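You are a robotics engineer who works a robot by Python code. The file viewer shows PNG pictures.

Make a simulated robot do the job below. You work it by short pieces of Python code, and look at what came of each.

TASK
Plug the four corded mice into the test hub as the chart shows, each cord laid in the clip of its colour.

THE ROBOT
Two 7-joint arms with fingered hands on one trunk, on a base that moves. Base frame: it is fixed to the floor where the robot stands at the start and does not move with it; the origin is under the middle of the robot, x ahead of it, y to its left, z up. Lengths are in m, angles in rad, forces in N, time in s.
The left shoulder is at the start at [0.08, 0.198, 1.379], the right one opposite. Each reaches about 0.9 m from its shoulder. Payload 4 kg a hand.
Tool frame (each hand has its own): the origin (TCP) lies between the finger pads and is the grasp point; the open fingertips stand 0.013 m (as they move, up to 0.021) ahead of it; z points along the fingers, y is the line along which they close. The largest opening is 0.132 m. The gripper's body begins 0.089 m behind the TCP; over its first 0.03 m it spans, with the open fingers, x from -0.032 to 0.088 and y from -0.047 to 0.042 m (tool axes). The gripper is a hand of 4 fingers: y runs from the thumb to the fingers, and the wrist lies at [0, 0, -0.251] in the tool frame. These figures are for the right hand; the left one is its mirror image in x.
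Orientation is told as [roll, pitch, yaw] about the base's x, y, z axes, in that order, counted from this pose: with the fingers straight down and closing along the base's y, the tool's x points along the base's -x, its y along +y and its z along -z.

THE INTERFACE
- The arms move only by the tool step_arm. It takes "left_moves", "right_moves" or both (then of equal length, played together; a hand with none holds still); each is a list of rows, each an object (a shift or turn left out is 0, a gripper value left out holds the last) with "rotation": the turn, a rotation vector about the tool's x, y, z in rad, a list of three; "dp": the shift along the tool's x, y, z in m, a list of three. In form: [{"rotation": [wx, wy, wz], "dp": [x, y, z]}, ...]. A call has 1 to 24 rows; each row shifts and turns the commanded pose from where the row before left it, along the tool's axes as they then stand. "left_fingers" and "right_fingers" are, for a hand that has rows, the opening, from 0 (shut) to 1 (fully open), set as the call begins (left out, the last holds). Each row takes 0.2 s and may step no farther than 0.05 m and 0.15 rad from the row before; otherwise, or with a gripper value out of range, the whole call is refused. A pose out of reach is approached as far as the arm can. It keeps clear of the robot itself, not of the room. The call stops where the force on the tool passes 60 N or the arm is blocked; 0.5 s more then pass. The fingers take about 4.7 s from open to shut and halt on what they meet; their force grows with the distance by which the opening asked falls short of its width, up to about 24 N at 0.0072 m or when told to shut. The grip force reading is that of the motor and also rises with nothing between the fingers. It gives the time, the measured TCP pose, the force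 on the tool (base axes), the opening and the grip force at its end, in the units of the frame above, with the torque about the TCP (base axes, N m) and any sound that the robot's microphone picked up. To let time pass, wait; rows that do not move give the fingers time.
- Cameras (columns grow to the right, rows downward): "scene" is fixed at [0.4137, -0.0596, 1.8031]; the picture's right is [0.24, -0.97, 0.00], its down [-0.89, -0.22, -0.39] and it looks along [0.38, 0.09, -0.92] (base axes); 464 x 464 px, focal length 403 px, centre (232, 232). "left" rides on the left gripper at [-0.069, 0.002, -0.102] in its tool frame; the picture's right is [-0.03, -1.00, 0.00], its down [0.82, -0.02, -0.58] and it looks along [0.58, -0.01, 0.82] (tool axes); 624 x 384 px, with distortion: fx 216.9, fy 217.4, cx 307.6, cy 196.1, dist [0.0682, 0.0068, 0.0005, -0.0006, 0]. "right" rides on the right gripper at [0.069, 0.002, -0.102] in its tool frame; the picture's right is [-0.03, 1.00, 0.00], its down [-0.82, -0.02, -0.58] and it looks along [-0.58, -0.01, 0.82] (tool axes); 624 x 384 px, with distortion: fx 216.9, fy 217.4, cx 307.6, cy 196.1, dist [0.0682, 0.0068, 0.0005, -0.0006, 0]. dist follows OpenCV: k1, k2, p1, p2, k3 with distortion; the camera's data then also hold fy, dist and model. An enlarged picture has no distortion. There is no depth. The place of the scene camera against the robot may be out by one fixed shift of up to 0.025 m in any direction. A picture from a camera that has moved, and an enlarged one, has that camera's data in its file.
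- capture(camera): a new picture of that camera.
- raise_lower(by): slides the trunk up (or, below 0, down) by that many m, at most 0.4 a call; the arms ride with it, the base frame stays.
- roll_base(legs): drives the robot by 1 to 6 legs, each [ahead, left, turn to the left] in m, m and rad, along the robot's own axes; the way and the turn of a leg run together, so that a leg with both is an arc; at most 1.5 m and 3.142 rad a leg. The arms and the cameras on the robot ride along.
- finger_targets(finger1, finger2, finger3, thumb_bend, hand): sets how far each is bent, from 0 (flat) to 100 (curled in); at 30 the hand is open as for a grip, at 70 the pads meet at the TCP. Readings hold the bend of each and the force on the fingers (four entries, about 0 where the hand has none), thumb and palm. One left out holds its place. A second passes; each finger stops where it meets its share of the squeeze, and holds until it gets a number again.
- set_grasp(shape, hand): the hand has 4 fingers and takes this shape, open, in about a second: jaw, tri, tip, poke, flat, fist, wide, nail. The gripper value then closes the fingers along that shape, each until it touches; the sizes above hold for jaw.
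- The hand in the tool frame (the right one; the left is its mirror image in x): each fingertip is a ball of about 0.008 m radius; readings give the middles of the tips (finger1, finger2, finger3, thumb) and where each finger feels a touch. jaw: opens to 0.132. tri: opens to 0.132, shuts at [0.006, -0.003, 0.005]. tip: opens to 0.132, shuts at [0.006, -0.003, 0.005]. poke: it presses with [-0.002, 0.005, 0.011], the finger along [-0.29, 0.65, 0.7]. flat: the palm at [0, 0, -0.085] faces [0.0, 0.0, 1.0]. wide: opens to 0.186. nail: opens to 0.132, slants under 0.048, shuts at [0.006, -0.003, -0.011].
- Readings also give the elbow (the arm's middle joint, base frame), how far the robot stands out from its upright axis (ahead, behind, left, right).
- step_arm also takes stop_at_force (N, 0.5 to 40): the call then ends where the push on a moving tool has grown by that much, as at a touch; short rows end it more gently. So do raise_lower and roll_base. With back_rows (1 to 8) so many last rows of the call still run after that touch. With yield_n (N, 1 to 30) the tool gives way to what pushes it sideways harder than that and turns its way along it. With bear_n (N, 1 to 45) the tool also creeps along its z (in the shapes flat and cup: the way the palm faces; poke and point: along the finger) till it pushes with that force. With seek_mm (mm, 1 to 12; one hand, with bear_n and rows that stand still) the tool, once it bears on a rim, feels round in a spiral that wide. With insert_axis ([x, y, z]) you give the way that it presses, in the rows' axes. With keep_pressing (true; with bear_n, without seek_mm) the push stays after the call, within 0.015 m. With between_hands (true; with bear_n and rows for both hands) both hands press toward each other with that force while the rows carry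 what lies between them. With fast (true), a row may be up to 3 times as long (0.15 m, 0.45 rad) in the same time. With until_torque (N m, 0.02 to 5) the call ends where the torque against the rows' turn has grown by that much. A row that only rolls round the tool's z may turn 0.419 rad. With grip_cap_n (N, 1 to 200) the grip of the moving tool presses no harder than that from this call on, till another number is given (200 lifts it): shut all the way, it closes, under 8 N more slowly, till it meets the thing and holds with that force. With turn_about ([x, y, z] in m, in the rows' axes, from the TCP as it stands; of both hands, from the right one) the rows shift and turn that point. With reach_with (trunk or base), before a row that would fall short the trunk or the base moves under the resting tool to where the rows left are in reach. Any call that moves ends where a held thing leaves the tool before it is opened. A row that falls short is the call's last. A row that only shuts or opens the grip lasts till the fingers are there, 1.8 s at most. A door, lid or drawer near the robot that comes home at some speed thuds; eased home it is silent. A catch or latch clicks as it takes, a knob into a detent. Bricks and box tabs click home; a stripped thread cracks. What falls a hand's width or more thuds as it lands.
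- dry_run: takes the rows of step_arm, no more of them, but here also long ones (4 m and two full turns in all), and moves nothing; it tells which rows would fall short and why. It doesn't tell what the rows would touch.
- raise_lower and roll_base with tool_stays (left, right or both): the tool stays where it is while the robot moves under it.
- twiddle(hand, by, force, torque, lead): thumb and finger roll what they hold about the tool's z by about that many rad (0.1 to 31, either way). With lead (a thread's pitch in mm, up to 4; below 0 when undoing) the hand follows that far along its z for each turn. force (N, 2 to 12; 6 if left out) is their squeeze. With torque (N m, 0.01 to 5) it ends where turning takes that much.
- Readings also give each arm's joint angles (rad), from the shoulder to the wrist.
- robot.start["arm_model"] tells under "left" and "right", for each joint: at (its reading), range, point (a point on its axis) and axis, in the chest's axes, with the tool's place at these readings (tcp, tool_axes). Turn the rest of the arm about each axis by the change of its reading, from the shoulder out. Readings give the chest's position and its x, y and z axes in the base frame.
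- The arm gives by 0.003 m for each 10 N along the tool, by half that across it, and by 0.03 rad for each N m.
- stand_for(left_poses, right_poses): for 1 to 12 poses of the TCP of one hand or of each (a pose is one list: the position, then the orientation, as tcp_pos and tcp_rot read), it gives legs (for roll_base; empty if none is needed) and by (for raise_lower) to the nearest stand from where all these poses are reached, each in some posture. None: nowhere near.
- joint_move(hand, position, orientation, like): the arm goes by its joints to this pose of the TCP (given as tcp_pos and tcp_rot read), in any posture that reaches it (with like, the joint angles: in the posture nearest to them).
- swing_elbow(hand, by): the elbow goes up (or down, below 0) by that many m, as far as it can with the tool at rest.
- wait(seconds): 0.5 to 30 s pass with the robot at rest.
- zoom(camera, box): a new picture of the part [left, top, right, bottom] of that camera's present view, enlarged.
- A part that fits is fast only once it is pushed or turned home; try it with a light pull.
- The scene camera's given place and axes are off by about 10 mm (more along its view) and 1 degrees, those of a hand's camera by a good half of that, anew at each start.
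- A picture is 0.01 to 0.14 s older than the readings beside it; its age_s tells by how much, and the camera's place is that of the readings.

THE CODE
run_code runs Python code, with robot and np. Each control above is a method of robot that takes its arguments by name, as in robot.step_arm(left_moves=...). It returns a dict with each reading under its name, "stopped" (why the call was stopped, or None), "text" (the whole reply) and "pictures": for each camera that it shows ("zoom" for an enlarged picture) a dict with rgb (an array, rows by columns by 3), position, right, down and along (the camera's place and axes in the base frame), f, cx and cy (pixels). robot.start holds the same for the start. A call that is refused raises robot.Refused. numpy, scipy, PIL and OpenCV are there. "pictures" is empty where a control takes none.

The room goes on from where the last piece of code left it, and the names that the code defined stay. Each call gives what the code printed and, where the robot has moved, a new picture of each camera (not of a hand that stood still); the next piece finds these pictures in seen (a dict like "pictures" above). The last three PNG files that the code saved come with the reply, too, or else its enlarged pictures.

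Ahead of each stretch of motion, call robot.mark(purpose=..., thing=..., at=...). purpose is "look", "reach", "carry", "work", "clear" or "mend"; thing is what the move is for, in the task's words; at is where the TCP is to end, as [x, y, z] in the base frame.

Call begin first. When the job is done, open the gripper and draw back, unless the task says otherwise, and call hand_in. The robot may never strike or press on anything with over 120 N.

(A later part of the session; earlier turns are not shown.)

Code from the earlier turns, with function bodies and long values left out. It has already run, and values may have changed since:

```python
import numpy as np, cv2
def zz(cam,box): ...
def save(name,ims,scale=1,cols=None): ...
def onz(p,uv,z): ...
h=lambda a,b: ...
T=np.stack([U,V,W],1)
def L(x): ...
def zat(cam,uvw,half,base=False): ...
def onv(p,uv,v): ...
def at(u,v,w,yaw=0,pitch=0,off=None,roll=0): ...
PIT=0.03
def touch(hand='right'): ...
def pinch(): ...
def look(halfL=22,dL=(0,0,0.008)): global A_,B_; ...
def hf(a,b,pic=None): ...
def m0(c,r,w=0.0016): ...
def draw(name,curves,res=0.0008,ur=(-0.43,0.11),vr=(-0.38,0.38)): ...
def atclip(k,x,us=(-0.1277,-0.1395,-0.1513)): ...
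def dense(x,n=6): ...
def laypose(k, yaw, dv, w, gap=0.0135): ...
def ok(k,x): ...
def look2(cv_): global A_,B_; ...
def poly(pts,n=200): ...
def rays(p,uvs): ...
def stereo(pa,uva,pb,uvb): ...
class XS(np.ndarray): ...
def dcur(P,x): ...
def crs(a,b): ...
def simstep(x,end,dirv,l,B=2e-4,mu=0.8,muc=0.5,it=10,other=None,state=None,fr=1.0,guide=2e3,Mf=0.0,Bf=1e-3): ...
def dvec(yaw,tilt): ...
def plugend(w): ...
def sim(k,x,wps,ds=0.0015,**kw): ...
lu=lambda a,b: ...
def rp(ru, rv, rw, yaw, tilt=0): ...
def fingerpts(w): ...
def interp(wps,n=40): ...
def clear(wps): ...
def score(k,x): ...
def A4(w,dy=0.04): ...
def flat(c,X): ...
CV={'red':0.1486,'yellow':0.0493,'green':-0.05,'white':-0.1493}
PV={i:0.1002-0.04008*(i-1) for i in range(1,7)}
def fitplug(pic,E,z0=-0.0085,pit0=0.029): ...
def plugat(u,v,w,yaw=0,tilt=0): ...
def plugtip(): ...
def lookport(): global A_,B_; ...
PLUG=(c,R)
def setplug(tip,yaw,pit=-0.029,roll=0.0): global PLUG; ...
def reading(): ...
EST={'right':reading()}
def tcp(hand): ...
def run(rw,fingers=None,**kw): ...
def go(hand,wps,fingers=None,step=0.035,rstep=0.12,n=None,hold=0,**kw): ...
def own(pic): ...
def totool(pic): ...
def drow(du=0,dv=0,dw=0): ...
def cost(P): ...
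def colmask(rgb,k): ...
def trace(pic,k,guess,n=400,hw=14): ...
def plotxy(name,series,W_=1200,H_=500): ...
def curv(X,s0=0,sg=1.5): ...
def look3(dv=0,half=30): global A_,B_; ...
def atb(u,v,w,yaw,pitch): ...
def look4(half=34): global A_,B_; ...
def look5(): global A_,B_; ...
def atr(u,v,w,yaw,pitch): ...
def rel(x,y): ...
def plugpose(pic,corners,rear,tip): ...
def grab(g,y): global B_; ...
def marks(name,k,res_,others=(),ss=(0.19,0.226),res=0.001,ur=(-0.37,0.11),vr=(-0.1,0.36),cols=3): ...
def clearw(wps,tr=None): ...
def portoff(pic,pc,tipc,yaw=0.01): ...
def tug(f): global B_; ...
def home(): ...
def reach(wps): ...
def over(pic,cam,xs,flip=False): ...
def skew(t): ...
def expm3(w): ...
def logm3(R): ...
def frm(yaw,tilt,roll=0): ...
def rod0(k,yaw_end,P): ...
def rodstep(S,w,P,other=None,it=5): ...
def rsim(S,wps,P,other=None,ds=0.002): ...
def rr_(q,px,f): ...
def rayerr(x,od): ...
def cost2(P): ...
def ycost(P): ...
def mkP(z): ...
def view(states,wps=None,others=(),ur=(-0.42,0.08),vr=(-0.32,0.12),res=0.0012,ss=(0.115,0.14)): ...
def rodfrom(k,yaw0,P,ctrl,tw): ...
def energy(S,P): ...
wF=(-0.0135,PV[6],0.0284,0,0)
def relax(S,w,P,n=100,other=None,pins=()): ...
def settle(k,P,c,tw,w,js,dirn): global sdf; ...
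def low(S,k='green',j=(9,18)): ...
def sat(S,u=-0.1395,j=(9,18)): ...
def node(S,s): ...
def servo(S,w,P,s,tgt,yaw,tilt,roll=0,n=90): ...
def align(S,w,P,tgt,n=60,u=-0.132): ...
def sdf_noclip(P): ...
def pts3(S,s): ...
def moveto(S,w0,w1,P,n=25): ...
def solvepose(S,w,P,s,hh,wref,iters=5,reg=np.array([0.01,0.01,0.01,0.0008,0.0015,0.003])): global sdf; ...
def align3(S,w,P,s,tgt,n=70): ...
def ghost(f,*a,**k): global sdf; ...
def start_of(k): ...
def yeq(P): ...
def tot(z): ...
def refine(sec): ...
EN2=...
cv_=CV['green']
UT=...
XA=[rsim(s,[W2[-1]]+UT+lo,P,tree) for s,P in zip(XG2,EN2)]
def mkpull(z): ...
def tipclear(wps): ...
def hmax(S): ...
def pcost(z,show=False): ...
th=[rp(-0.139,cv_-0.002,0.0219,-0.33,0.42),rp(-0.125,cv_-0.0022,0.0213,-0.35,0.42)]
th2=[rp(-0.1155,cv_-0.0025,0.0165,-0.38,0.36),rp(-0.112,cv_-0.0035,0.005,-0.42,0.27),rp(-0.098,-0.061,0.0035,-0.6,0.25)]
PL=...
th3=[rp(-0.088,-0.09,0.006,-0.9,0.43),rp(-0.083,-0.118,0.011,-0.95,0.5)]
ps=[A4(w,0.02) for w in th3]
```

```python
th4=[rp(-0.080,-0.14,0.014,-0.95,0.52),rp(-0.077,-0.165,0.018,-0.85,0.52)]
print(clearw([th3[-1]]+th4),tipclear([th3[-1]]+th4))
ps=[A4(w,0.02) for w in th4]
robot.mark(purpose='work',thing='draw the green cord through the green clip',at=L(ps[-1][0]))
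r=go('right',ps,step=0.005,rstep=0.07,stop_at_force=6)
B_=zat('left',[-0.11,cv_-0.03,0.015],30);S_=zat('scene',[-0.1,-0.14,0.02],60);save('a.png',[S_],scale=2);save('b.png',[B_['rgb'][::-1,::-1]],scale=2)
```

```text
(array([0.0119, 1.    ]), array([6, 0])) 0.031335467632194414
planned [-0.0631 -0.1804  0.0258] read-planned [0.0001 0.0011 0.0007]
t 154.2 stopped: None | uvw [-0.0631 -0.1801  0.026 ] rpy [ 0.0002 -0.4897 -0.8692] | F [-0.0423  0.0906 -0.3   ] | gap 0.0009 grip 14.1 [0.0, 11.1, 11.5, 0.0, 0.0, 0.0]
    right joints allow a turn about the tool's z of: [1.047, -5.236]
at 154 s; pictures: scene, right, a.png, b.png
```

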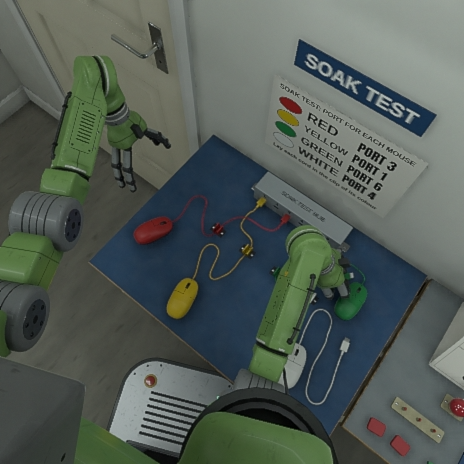

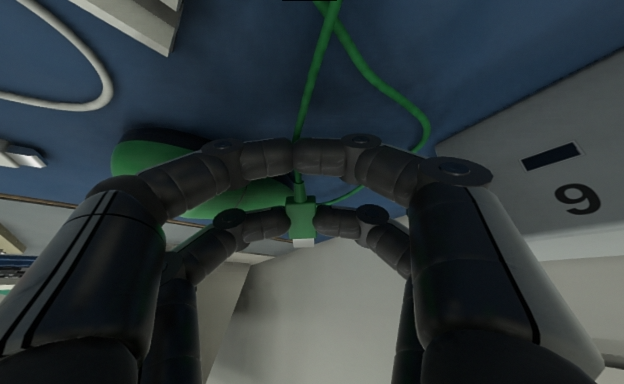

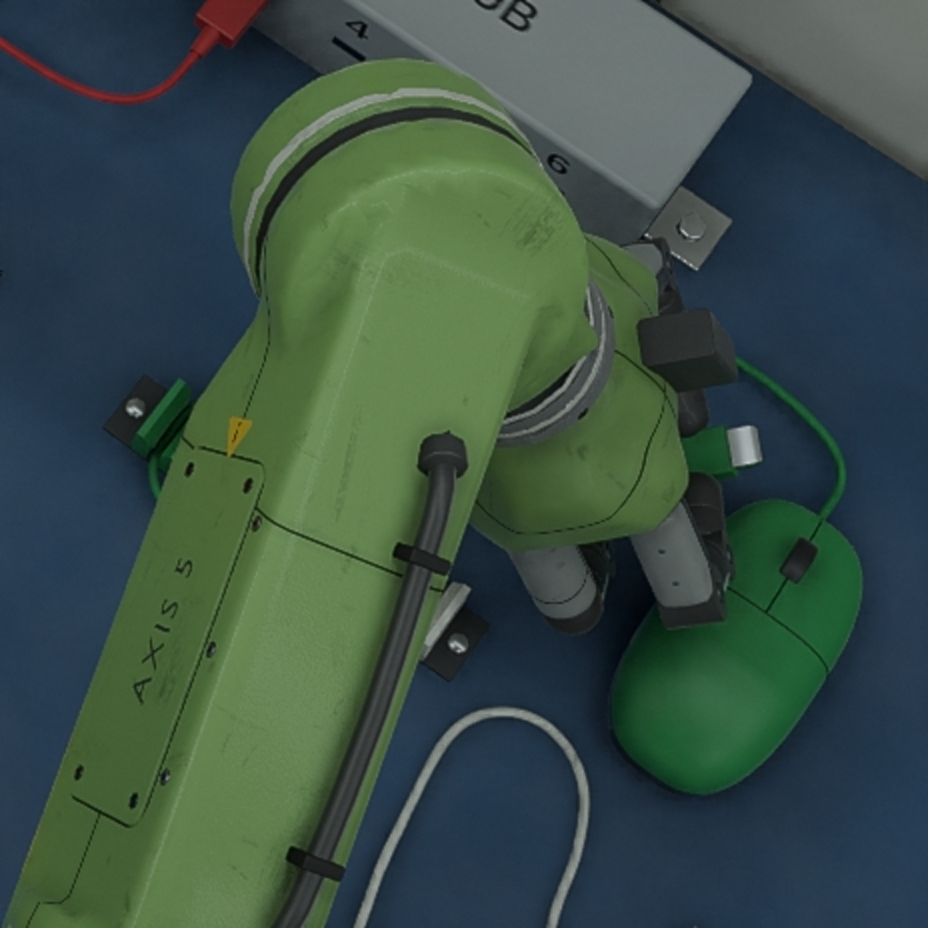

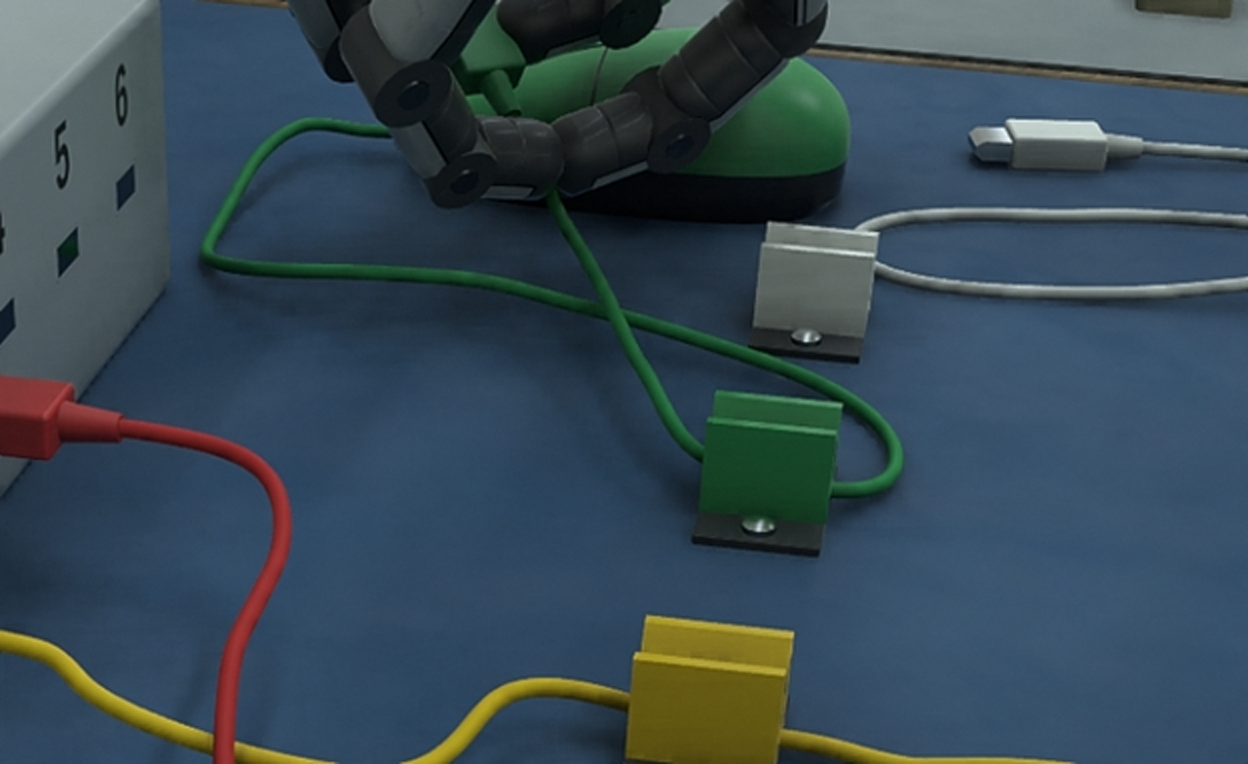

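```python
B_=zz('right',[250,195,354,259]);save('a.png',[B_],scale=2);print(PLUG[0]+PLUG[1]@[0.022,0,0],PV)
HG=[UT[4]]+th+th2+th3+th4
XA2=[rsim(a[4],HG,P,ds=0.0012)[-1] for a,P in zip(XA,EN2)];print([atclip('green',s['x'][15:]) for s in XA2])
ims=[]
for c in ([(-0.04,-0.135,0.026,-0.5,0.3)],[(-0.045,-0.13,0.028,-0.5,0.45),(-0.035,-0.105,0.029,-0.2,0.3)],[(-0.04,-0.14,0.028,-0.3,0.35)]):
    wps=[th4[-1]]+c+[(-0.027,-0.1,0.0284,0,0),wF];o=[relax(rsim(s,wps,P)[-1],wF,dict(P,muc=P['muc']/2),60) for s,P in zip(XA2,EN2)];print([atclip('green',s['x'][15:]) for s in o],clearw(wps[:-1]))
    ims.append(view(o,wps,ur=(-0.26,0.06),vr=(-0.28,0.0),res=0.0009))
save('c.png',ims)
```

```text
[-0.0411  0.0007 -0.0091] {1: 0.1002, 2: 0.06012, 3: 0.020040000000000002, 4: -0.02003999999999999, 5: -0.06011999999999999, 6: -0.1002}
[[(-5.6, 6.0), (-0.8, 2.5), (-4.7, -0.4)], [(-47.1, 23.0), (-33.6, 24.6), (-26.9, 21.8)], [(-4.7, 8.2), (-0.5, 4.4), (-4.7, 1.1)], [(-5.3, 5.9), (-0.6, 2.7), (-4.4, 0.0)]]
[[(0.0, 8.2), (1.1, 2.9), (-5.1, 0.1)], [(-35.9, 38.7), (-33.6, 39.8), (-31.4, 40.4)], [(-0.2, 10.0), (1.1, 4.8), (-5.0, 1.4)], [(-0.2, 8.8), (1.1, 3.5), (-4.9, 0.1)]] (array([0.0015, 1.    ]), array([59,  0]))
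[[(0.0, 8.2), (1.1, 3.0), (-5.1, 0.1)], [(-35.4, 39.0), (-33.0, 40.3), (-30.7, 41.0)], [(-0.2, 10.2), (1.1, 4.9), (-5.1, 1.4)], [(-0.2, 8.8), (1.1, 3.5), (-4.8, 0.1)]] (array([0.0015, 1.    ]), array([59,  0]))
[[(-1.0, 11.6), (1.1, 3.5), (-5.1, 0.0)], [(-36.0, 39.0), (-33.6, 40.2), (-31.4, 40.9)], [(-0.6, 9.7), (1.0, 4.8), (-4.9, 1.3)], [(-0.2, 8.8), (1.1, 3.5), (-4.8, 0.1)]] (array([0.0015, 1.    ]), array([59,  0]))
at 154 s; pictures: a.png, c.png
```

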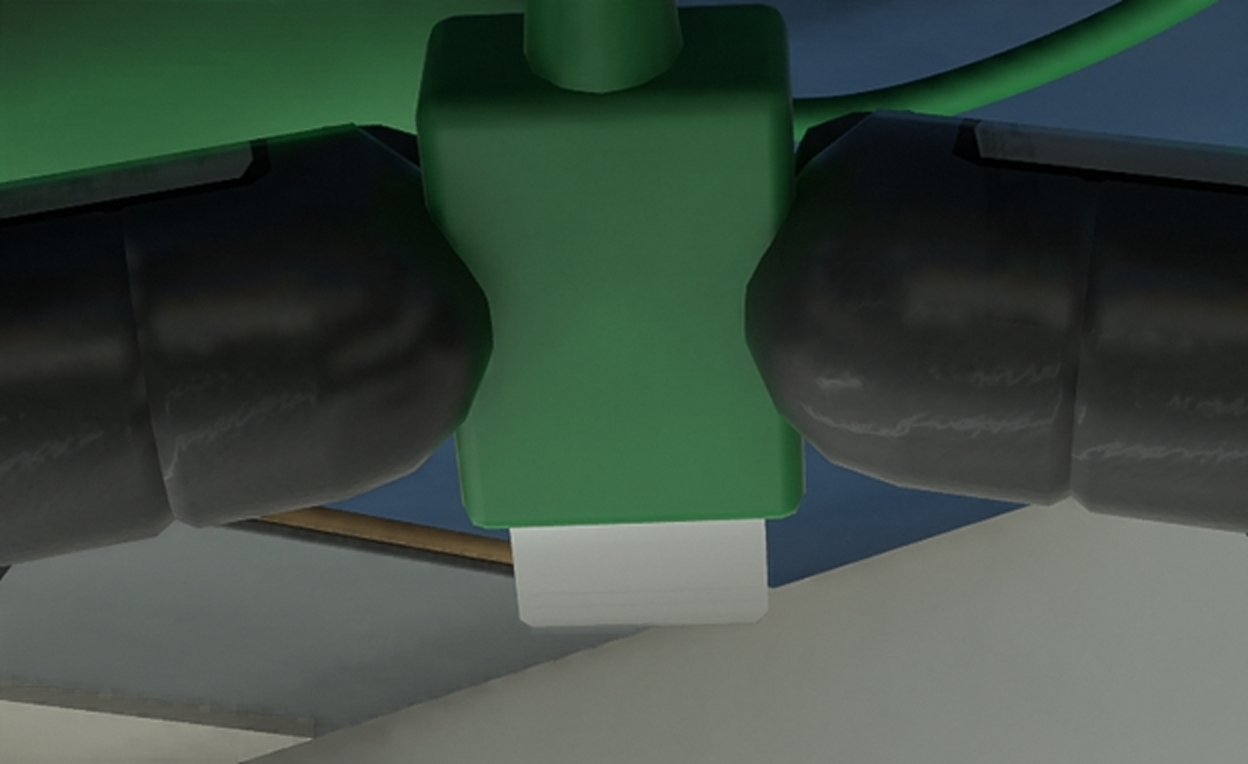

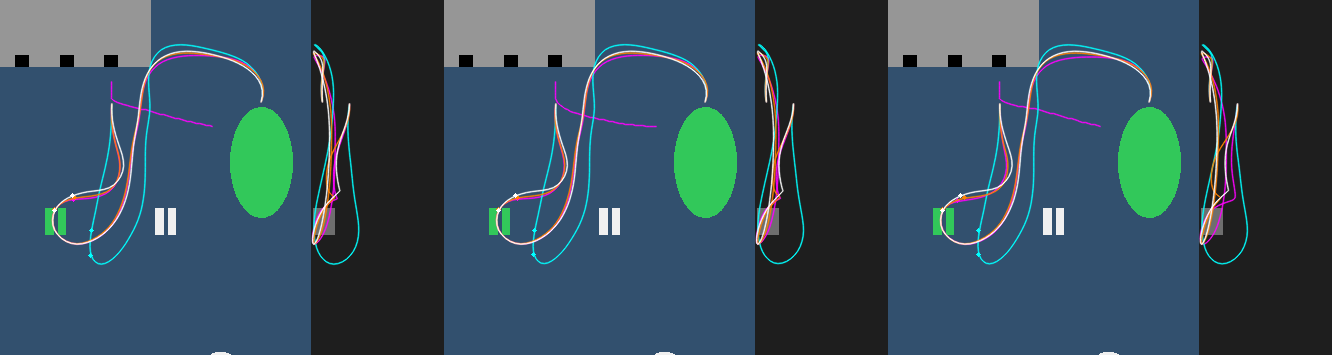

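```python
t_=np.mean([onz(totool(B_),h(*uv),-0.0105) for uv in [(529,627),(760,622)]],0);print(t_);setplug(t_+[0,0,0.0014],0.012,-0.032)
XA2[1]=rsim(XA[1][4],HG,dict(EN2[1],muc=0.6),ds=0.0012)[-1]
ims=[];OG=[]
CG=([(-0.056,-0.15,0.028,-1.05,0.4),(-0.052,-0.105,0.027,-0.85,0.3),(-0.038,-0.098,0.028,-0.4,0.15)],[(-0.056,-0.15,0.028,-1.2,0.4),(-0.056,-0.095,0.027,-1.1,0.3),(-0.04,-0.09,0.028,-0.5,0.15)],[(-0.05,-0.15,0.028,-0.85,0.4),(-0.046,-0.115,0.027,-0.7,0.25),(-0.035,-0.102,0.028,-0.35,0.1)])
for c in CG:
    wps=[th4[-1]]+c+[(-0.027,-0.1,0.0284,0,0),wF];o=[relax(rsim(s,wps,P)[-1],wF,dict(P,muc=P['muc']/2),60) for s,P in zip(XA2,EN2)];print([atclip('green',s['x'][15:]) for s in o],clearw(wps[:-1]),tipclear(wps[:-1]));OG.append(o)
    ims.append(view(o,wps,ur=(-0.26,0.06),vr=(-0.28,0.0),res=0.0009))
save('c.png',ims)
```

```text
[-0.0406  0.0007 -0.0105]
[[(-0.0, 7.8), (1.1, 2.9), (-5.1, -0.0)], [(0.2, 7.1), (1.1, 2.1), (-4.9, -0.5)], [(-0.5, 10.8), (1.1, 5.1), (-5.1, 1.3)], [(-0.2, 8.3), (1.0, 3.3), (-4.8, 0.2)]] (array([0.0015, 1.    ]), array([59,  0])) 0.005500000000000001
[[(-0.1, 7.6), (1.1, 2.9), (-5.0, -0.2)], [(0.2, 6.7), (1.0, 2.0), (-4.8, -0.7)], [(-1.5, 11.7), (1.2, 5.5), (-5.0, 1.1)], [(-0.6, 8.0), (0.9, 3.3), (-4.8, 0.1)]] (array([0.0015, 1.    ]), array([59,  0])) 0.005500000000000001
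[[(-0.0, 7.9), (1.1, 3.0), (-5.0, -0.0)], [(0.1, 7.2), (1.1, 2.1), (-4.9, -0.5)], [(-0.2, 9.9), (1.0, 4.9), (-5.0, 1.4)], [(-0.2, 8.4), (1.0, 3.4), (-4.8, 0.2)]] (array([0.0015, 1.    ]), array([59,  0])) 0.005500000000000001
at 154 s; pictures: c.png
```

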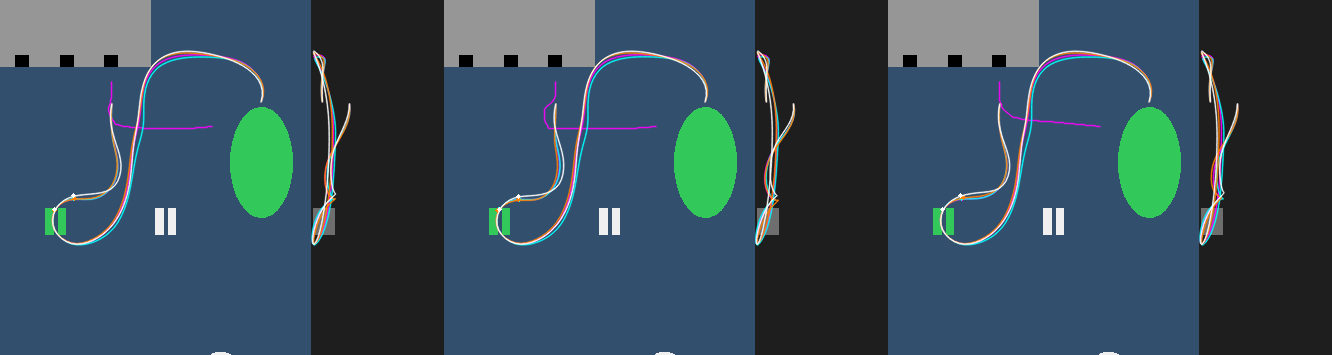

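```python
ps=[A4(w,0.02) for w in CG[2]]+[plugat(-0.005,PV[6],0.0324)]
robot.mark(purpose='carry',thing='green plug to port 6',at=L(ps[-1][0]))
r=go('right',ps,step=0.008,rstep=0.08,fingers=0,grip_cap_n=16,hold=1)
B_=zz('right',[250,195,354,259]);Lp=zat('left',[-0.09,cv_-0.03,0.015],32);save('a.png',[B_],scale=2);save('b.png',[Lp['rgb'][::-1,::-1]],scale=2)
```

```text
planned [-0.0459 -0.1004  0.0246] read-planned [ 0.0007 -0.0001 -0.0008]
t 158.9 stopped: None | uvw [-0.0457 -0.1004  0.0244] rpy [-0.0009  0.0312 -0.0125] | F [ 0.4894 -0.1024 -0.3   ] | gap 0.0008 grip 16.1 [0.0, 13.2, 13.5, 0.0, 0.0, 0.0]
    right joints allow a turn about the tool's z of: [2.094, -4.189]
at 159 s; pictures: scene, right, a.png, b.png
```

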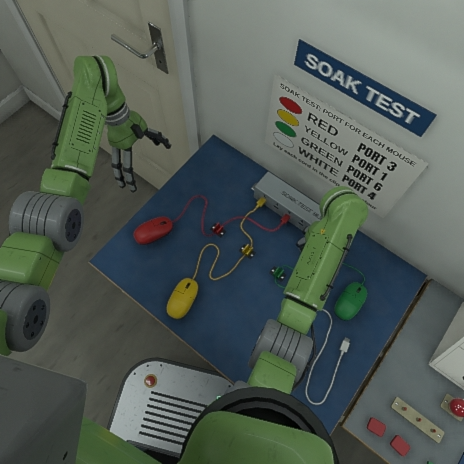

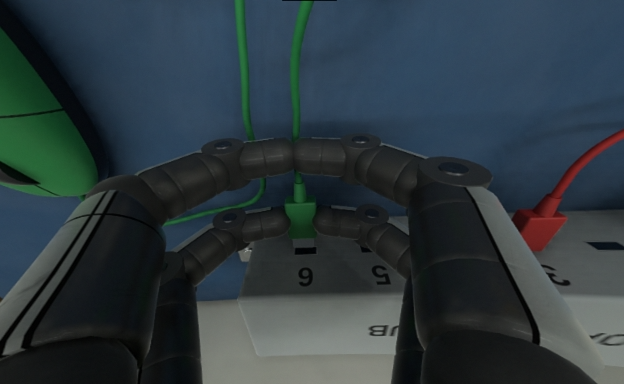

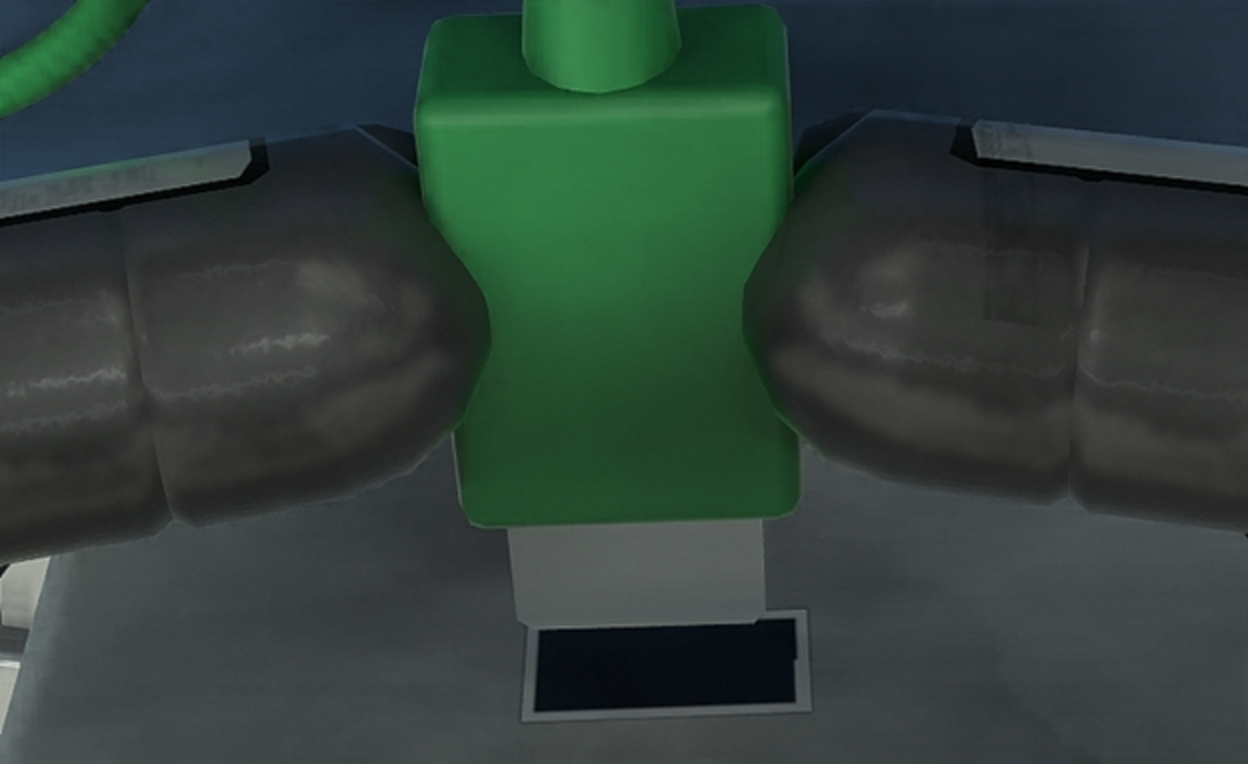

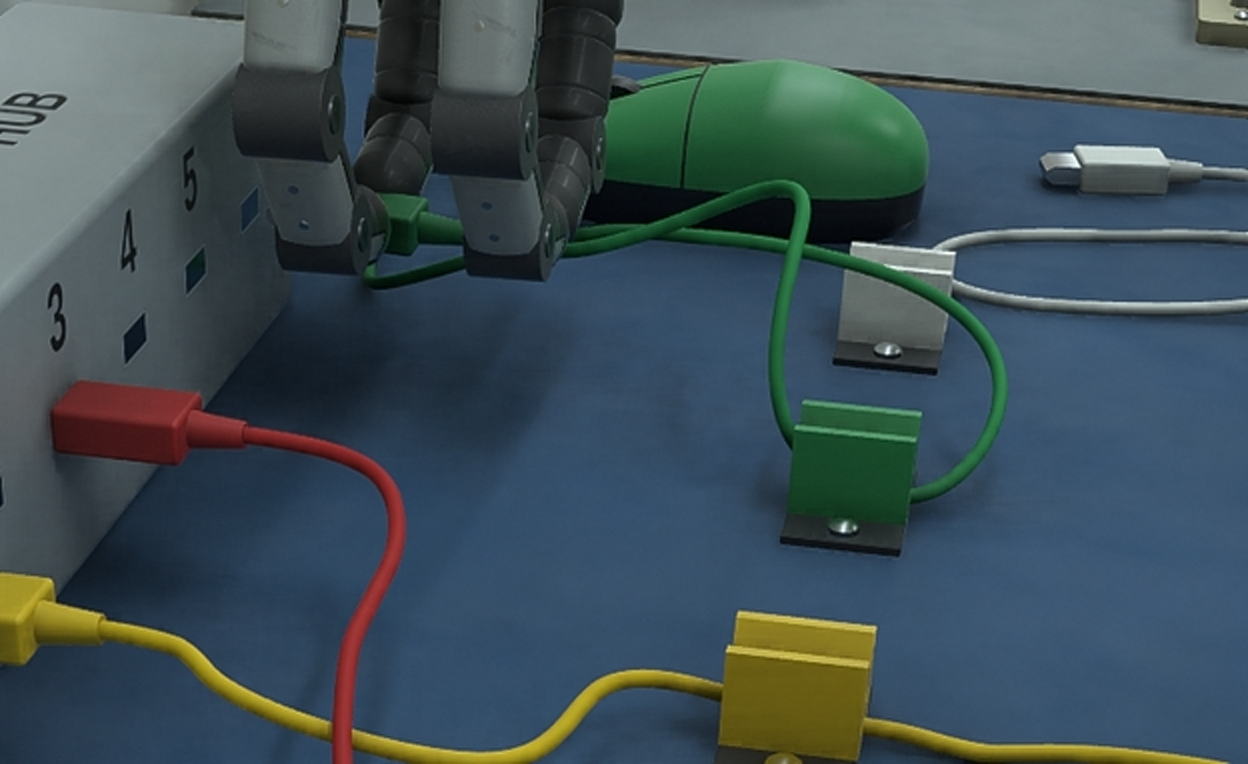

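```python
d=portoff(B_,[(538,625),(796,618),(795,703),(534,711)],[(527,626),(757,622)],0.012);print(d)
if np.abs(d[1:]).max()<0.002:
    robot.mark(purpose='work',thing='green plug into port 6',at=L(plugat(0.009,PV[6],0.0324)[0]))
    r=run([drow(.0015,d[1]*.6,d[2]*.3),drow(.0015,d[1]*.4,d[2]*.3)]+[drow(.0012)]*7,stop_at_force=4);print(plugtip())
    B_=zz('right',[250,195,354,259]);Lp=zat('left',[-0.09,cv_-0.03,0.015],32);save('a.png',[B_],scale=2);save('b.png',[Lp['rgb'][::-1,::-1]],scale=2)
```

```text
port [ 0.0005 -0.0995  0.0314] tip (array([-0.0048, -0.1004,  0.0322]), array([-0.0005, -0.0008, -0.0005]))
[ 0.0053  0.0009 -0.0008]
planned [-0.0343 -0.0995  0.0239] read-planned [-0.0033 -0.0008 -0.0003]
t 161.3 stopped: stopped in row 9 (right hand): the force on the tool changed by as much as was asked; the commanded pose now lies on the row's line, as far along as the tool got | uvw [-0.0376 -0.1004  0.0236] rpy [-0.0033  0.0283 -0.0143] | F [-1.3117  1.153  -0.5   ] | gap 0.0008 grip 15.6 [0.1, 13.7, 13.5, 0.1, 0.0, 0.0]
    right joints allow a turn about the tool's z of: [2.094, -4.189]
    stopped in row 9 (right hand): the force on the tool changed by as much as was asked; the commanded pose now lies on the row's line, as far along as the tool got
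(array([ 0.0032, -0.1004,  0.0315]), array([-0.0029, -0.0036, -0.0022]))
at 161 s; pictures: scene, right, a.png, b.png
```

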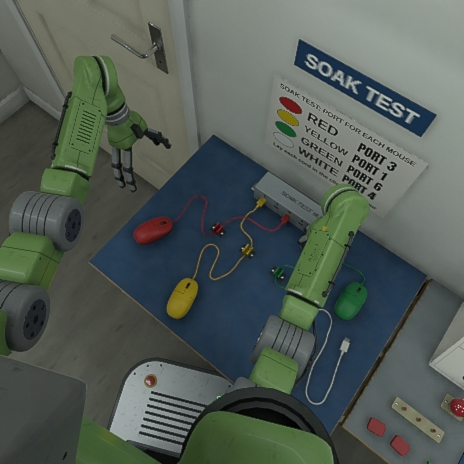

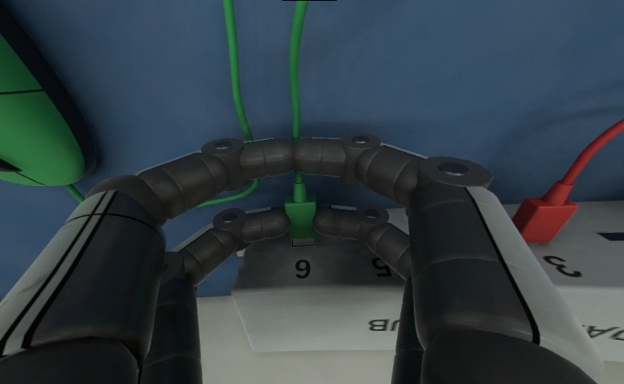

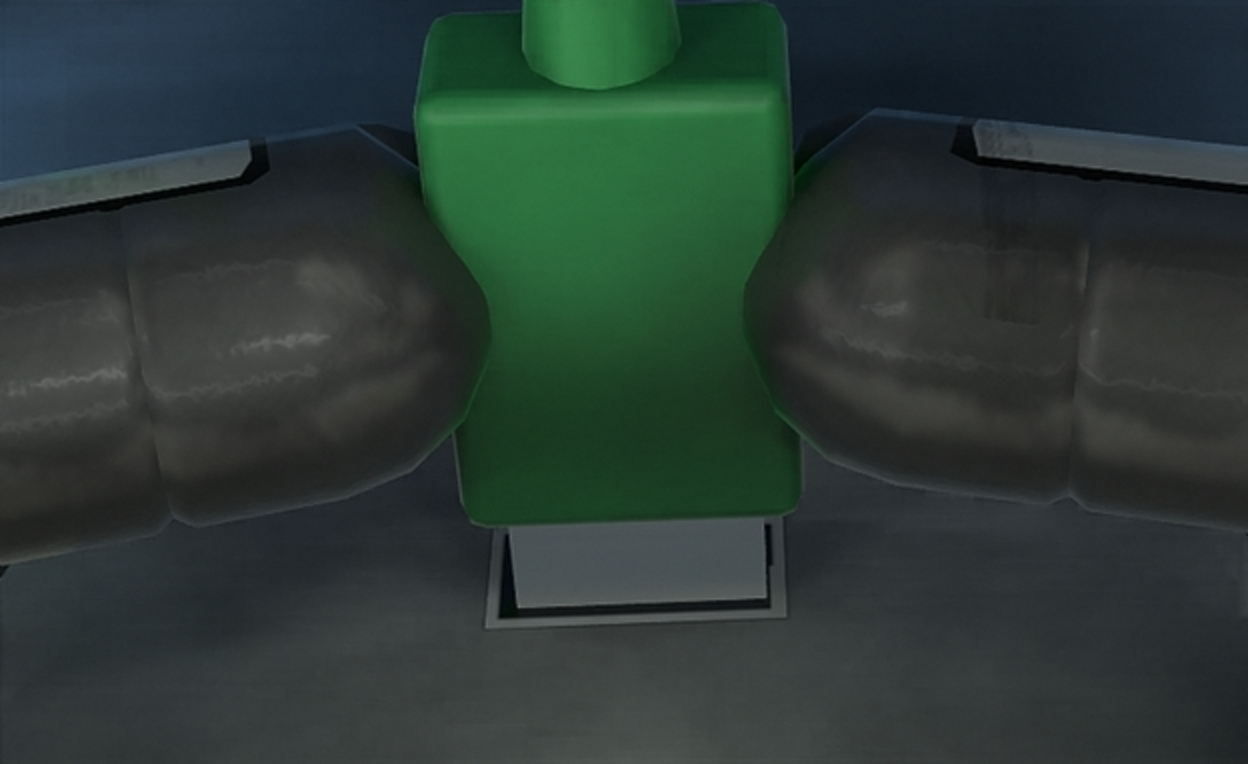

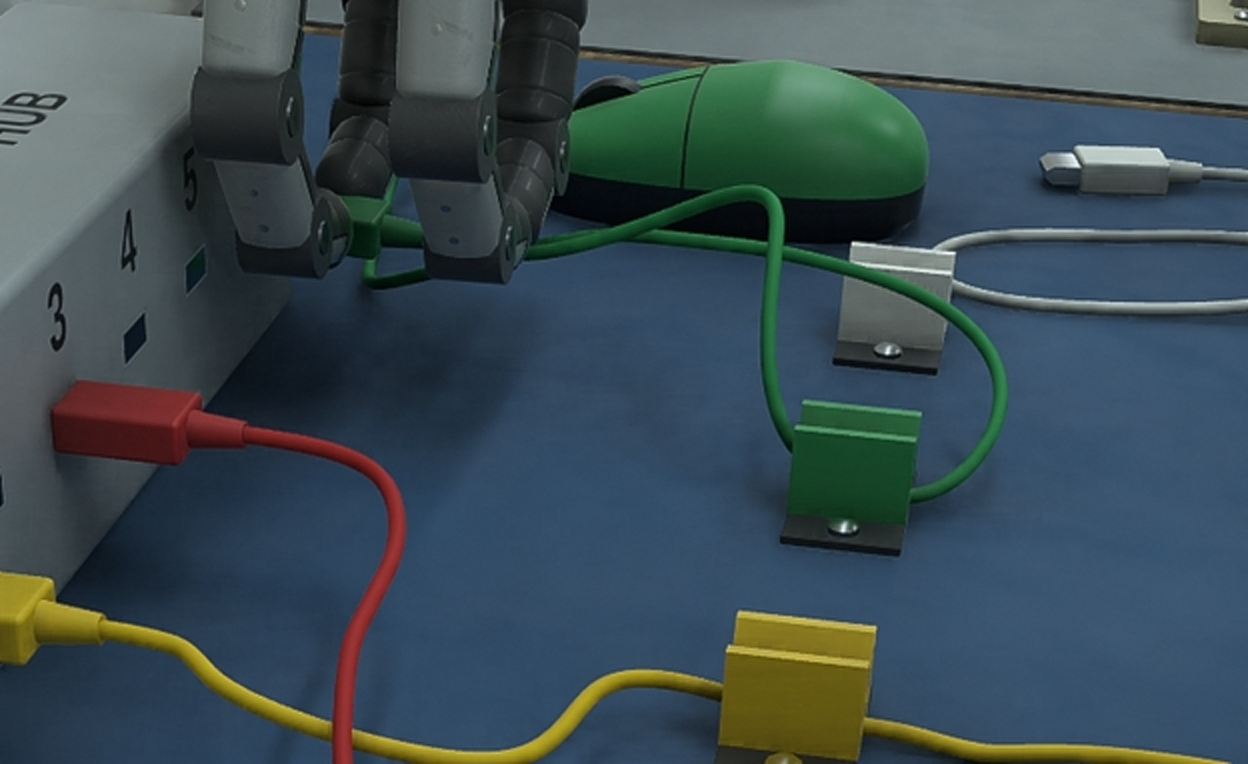

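```python
def tug(f):
    global B_
    r=run([drow(-min(f/2400+0.0024,0.009)/4)]*4+[drow()]*2);EST['right']=reading();print(T.T@r['right_mean force'])
    B_=zz('right',[250,195,354,259]);save('a.png',[B_],scale=2)
home();print(plugtip())
Lp=zat('left',[-0.09,cv_-0.03,0.015],32);save('b.png',[Lp['rgb'][::-1,::-1]],scale=2)
```

```text
planned [-0.0256 -0.1004  0.0236] read-planned [-0.0043  0.0009 -0.0002]
t 163.4 stopped: None | uvw [-0.0299 -0.0995  0.0234] rpy [-0.0024  0.0304 -0.0157] | F [-10.6988  -0.2545   2.7   ] | gap 0.0003 grip 16.0 [0.0, 14.1, 14.1, 0.0, 0.0, 0.0]
    right joints allow a turn about the tool's z of: [2.094, -4.189]
    heard: snap
push 10.698842709592144 [-10.14, 4.84, 2.08]
planned [-0.0368 -0.0995  0.0234] read-planned [ 0.0061 -0.0002  0.0005]
t 164.7 stopped: None | uvw [-0.0307 -0.0997  0.0239] rpy [-0.0029  0.0285 -0.0144] | F [1.2141 0.2364 0.2   ] | gap 0.0004 grip 16.5 [0.1, 13.8, 13.4, 0.0, 0.1, 0.0]
    right joints allow a turn about the tool's z of: [2.094, -4.189]
[1.1506 0.3723 0.94  ]
(array([ 0.0102, -0.0997,  0.0318]), array([-0.0026, -0.0035, -0.0023]))
at 165 s; pictures: scene, right, a.png, b.png
```

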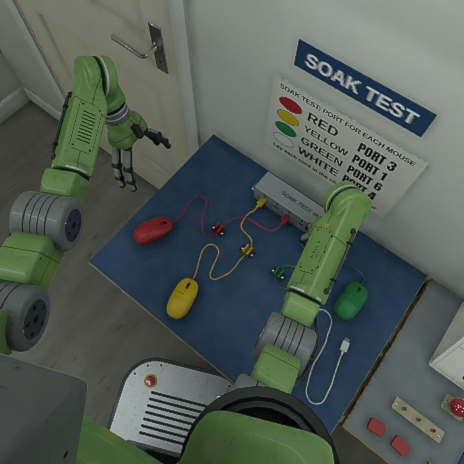

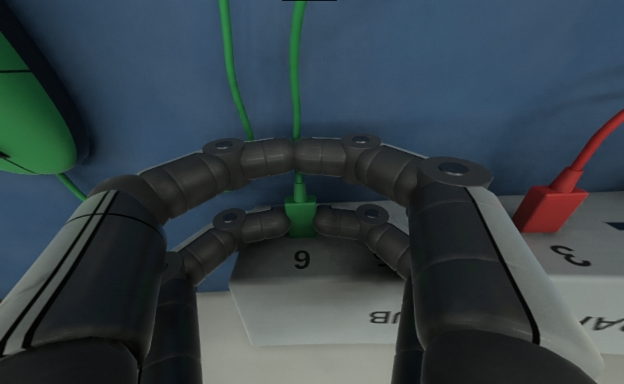

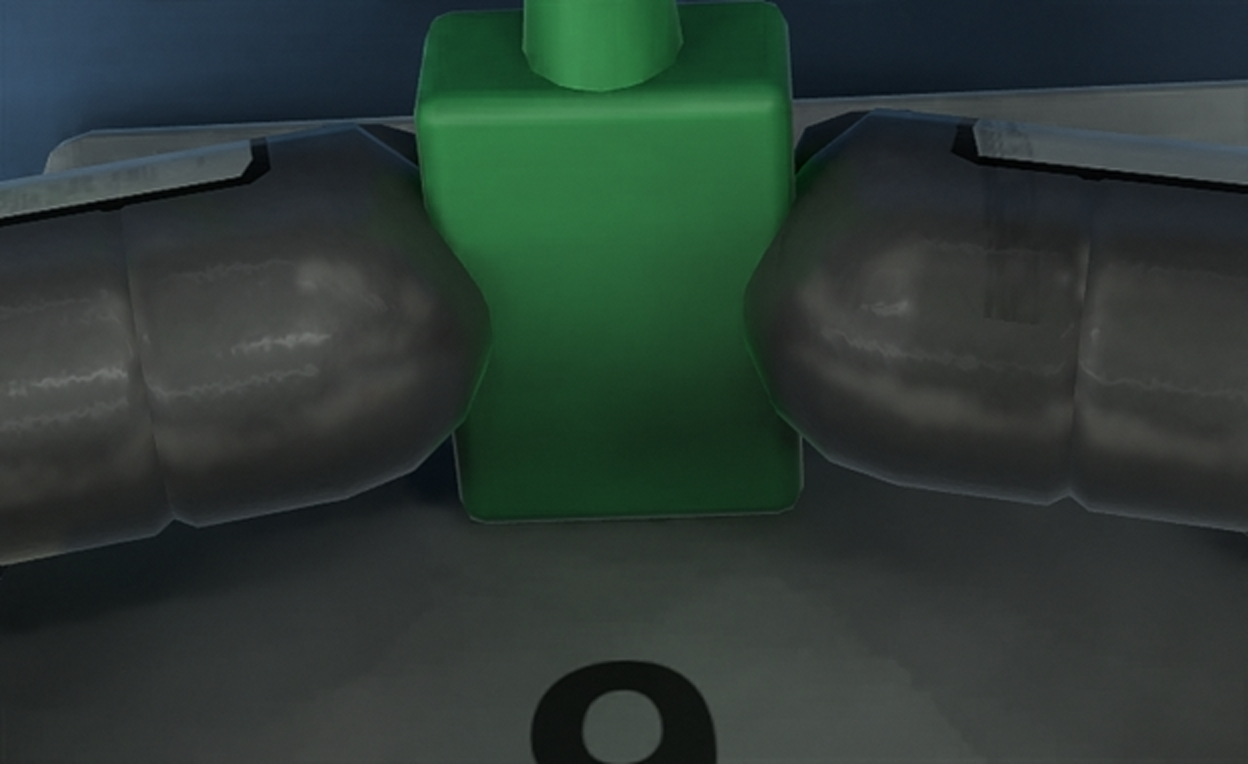

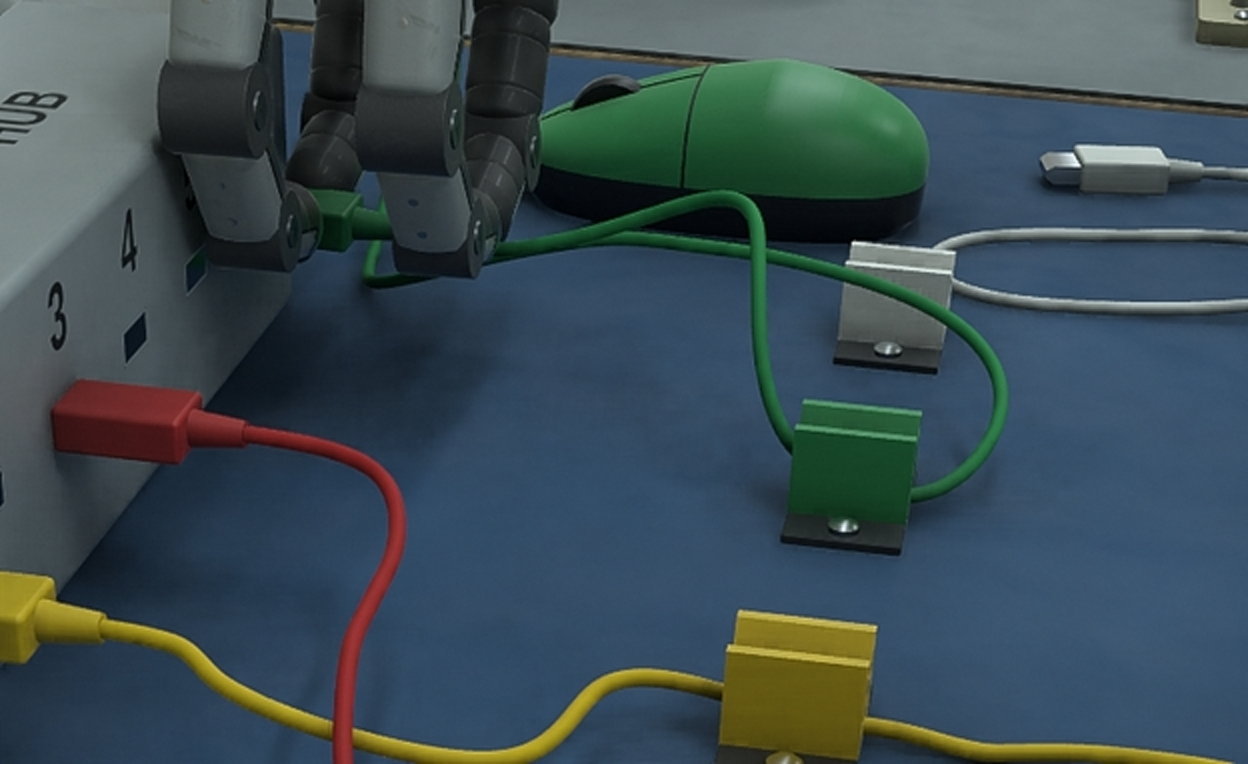

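```python
r=run([drow(-0.001)]+[drow()]*2);EST['right']=reading();print(T.T@r['right_mean force'],plugtip())
B_=zz('right',[250,195,354,259]);save('a.png',[B_],scale=2)
```

```text
planned [-0.0317 -0.0997  0.0239] read-planned [ 0.0007  0.     -0.0003]
t 165.4 stopped: None | uvw [-0.0314 -0.0997  0.0238] rpy [-0.0029  0.0284 -0.0147] | F [ 5.0988 -0.0451  2.2   ] | gap 0.0004 grip 16.2 [0.1, 13.8, 13.9, 0.0, 0.1, 0.1]
    right joints allow a turn about the tool's z of: [2.094, -4.189]
[3.4517 0.4323 0.91  ] (array([ 0.0099, -0.0997,  0.0315]), array([-0.0027, -0.0037, -0.0035]))
at 165 s; pictures: scene, a.png
```

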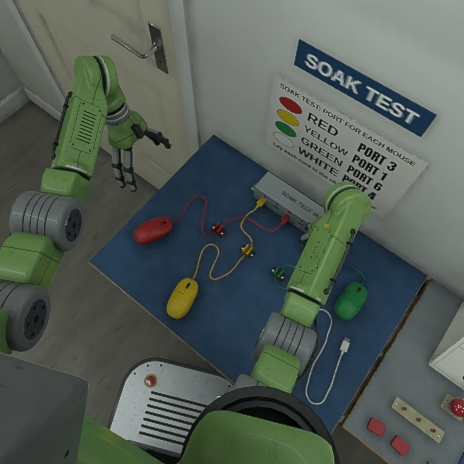

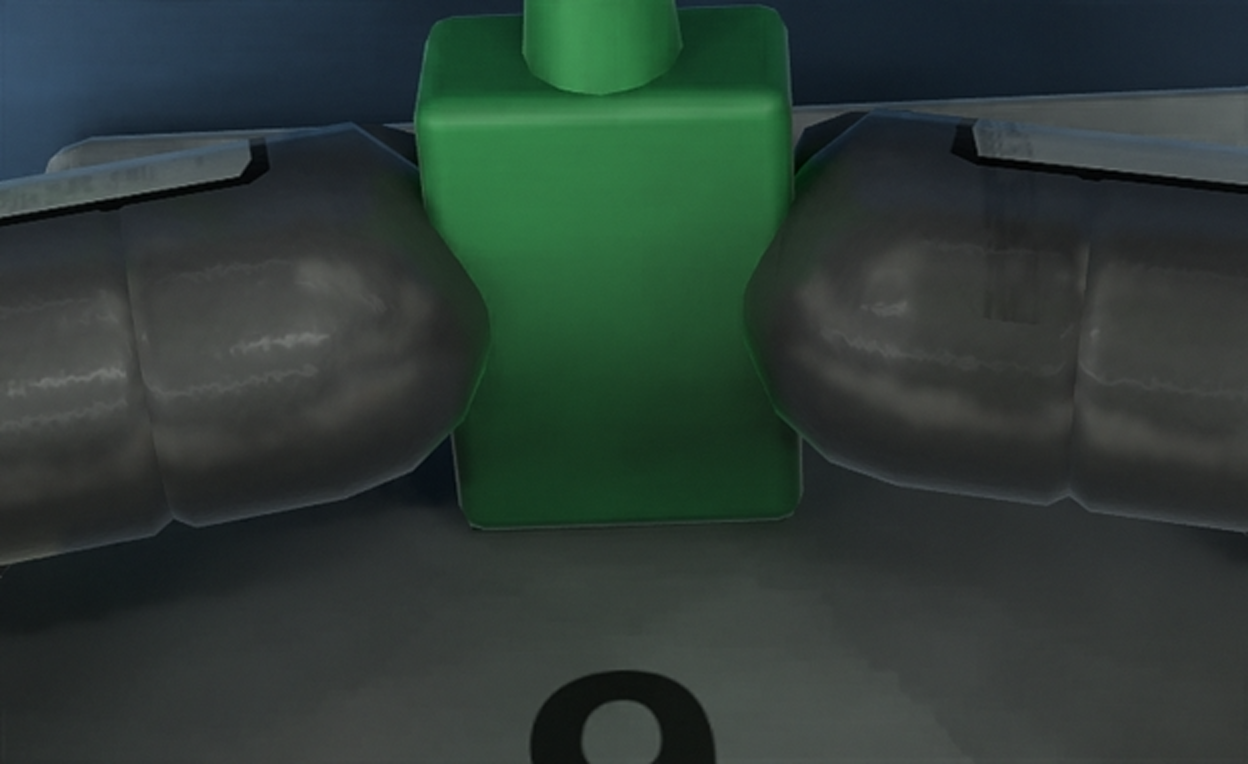

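```python
ps=[at(-0.017,PV[6],0.048,0,PIT),at(-0.04,PV[6]-0.015,0.075,0.02,PIT)]
robot.mark(purpose='clear',thing='green plug',at=L(ps[-1][0]))
run([drow(0.001)]+[drow()]*3,fingers=0.026/0.132)
r=go('right',ps,step=0.012)
Rq=robot.capture(camera='right')['pictures']['right'];Lp=zat('left',[-0.09,cv_-0.03,0.015],32);save('a.png',[Rq],scale=2);save('b.png',[Lp['rgb'][::-1,::-1]],scale=2)
```

```text
planned [-0.0299 -0.0996  0.0236] read-planned [-0.0023  0.0001 -0.0005]
t 166.5 stopped: None | uvw [-0.0306 -0.0996  0.0234] rpy [-0.003   0.0286 -0.0154] | F [-0.5012 -0.3447 -0.3   ] | gap 0.0248 grip 0.1 [0.1, 0.1, 0.0, 0.0, 0.0, 0.0]
    right joints allow a turn about the tool's z of: [2.094, -4.189]
planned [-0.0581 -0.1156  0.0725] read-planned [0.0003 0.0002 0.0004]
t 168.3 stopped: None | uvw [-0.058  -0.1155  0.0727] rpy [0.0018 0.0302 0.0193] | F [ 0.2176 -0.2294  0.7   ] | gap 0.0251 grip 0.1 [0.1, 0.1, 0.1, 0.0, 0.0, 0.0]
    right joints allow a turn about the tool's z of: [2.443, -4.014]
at 168 s; pictures: scene, right, a.png, b.png
```

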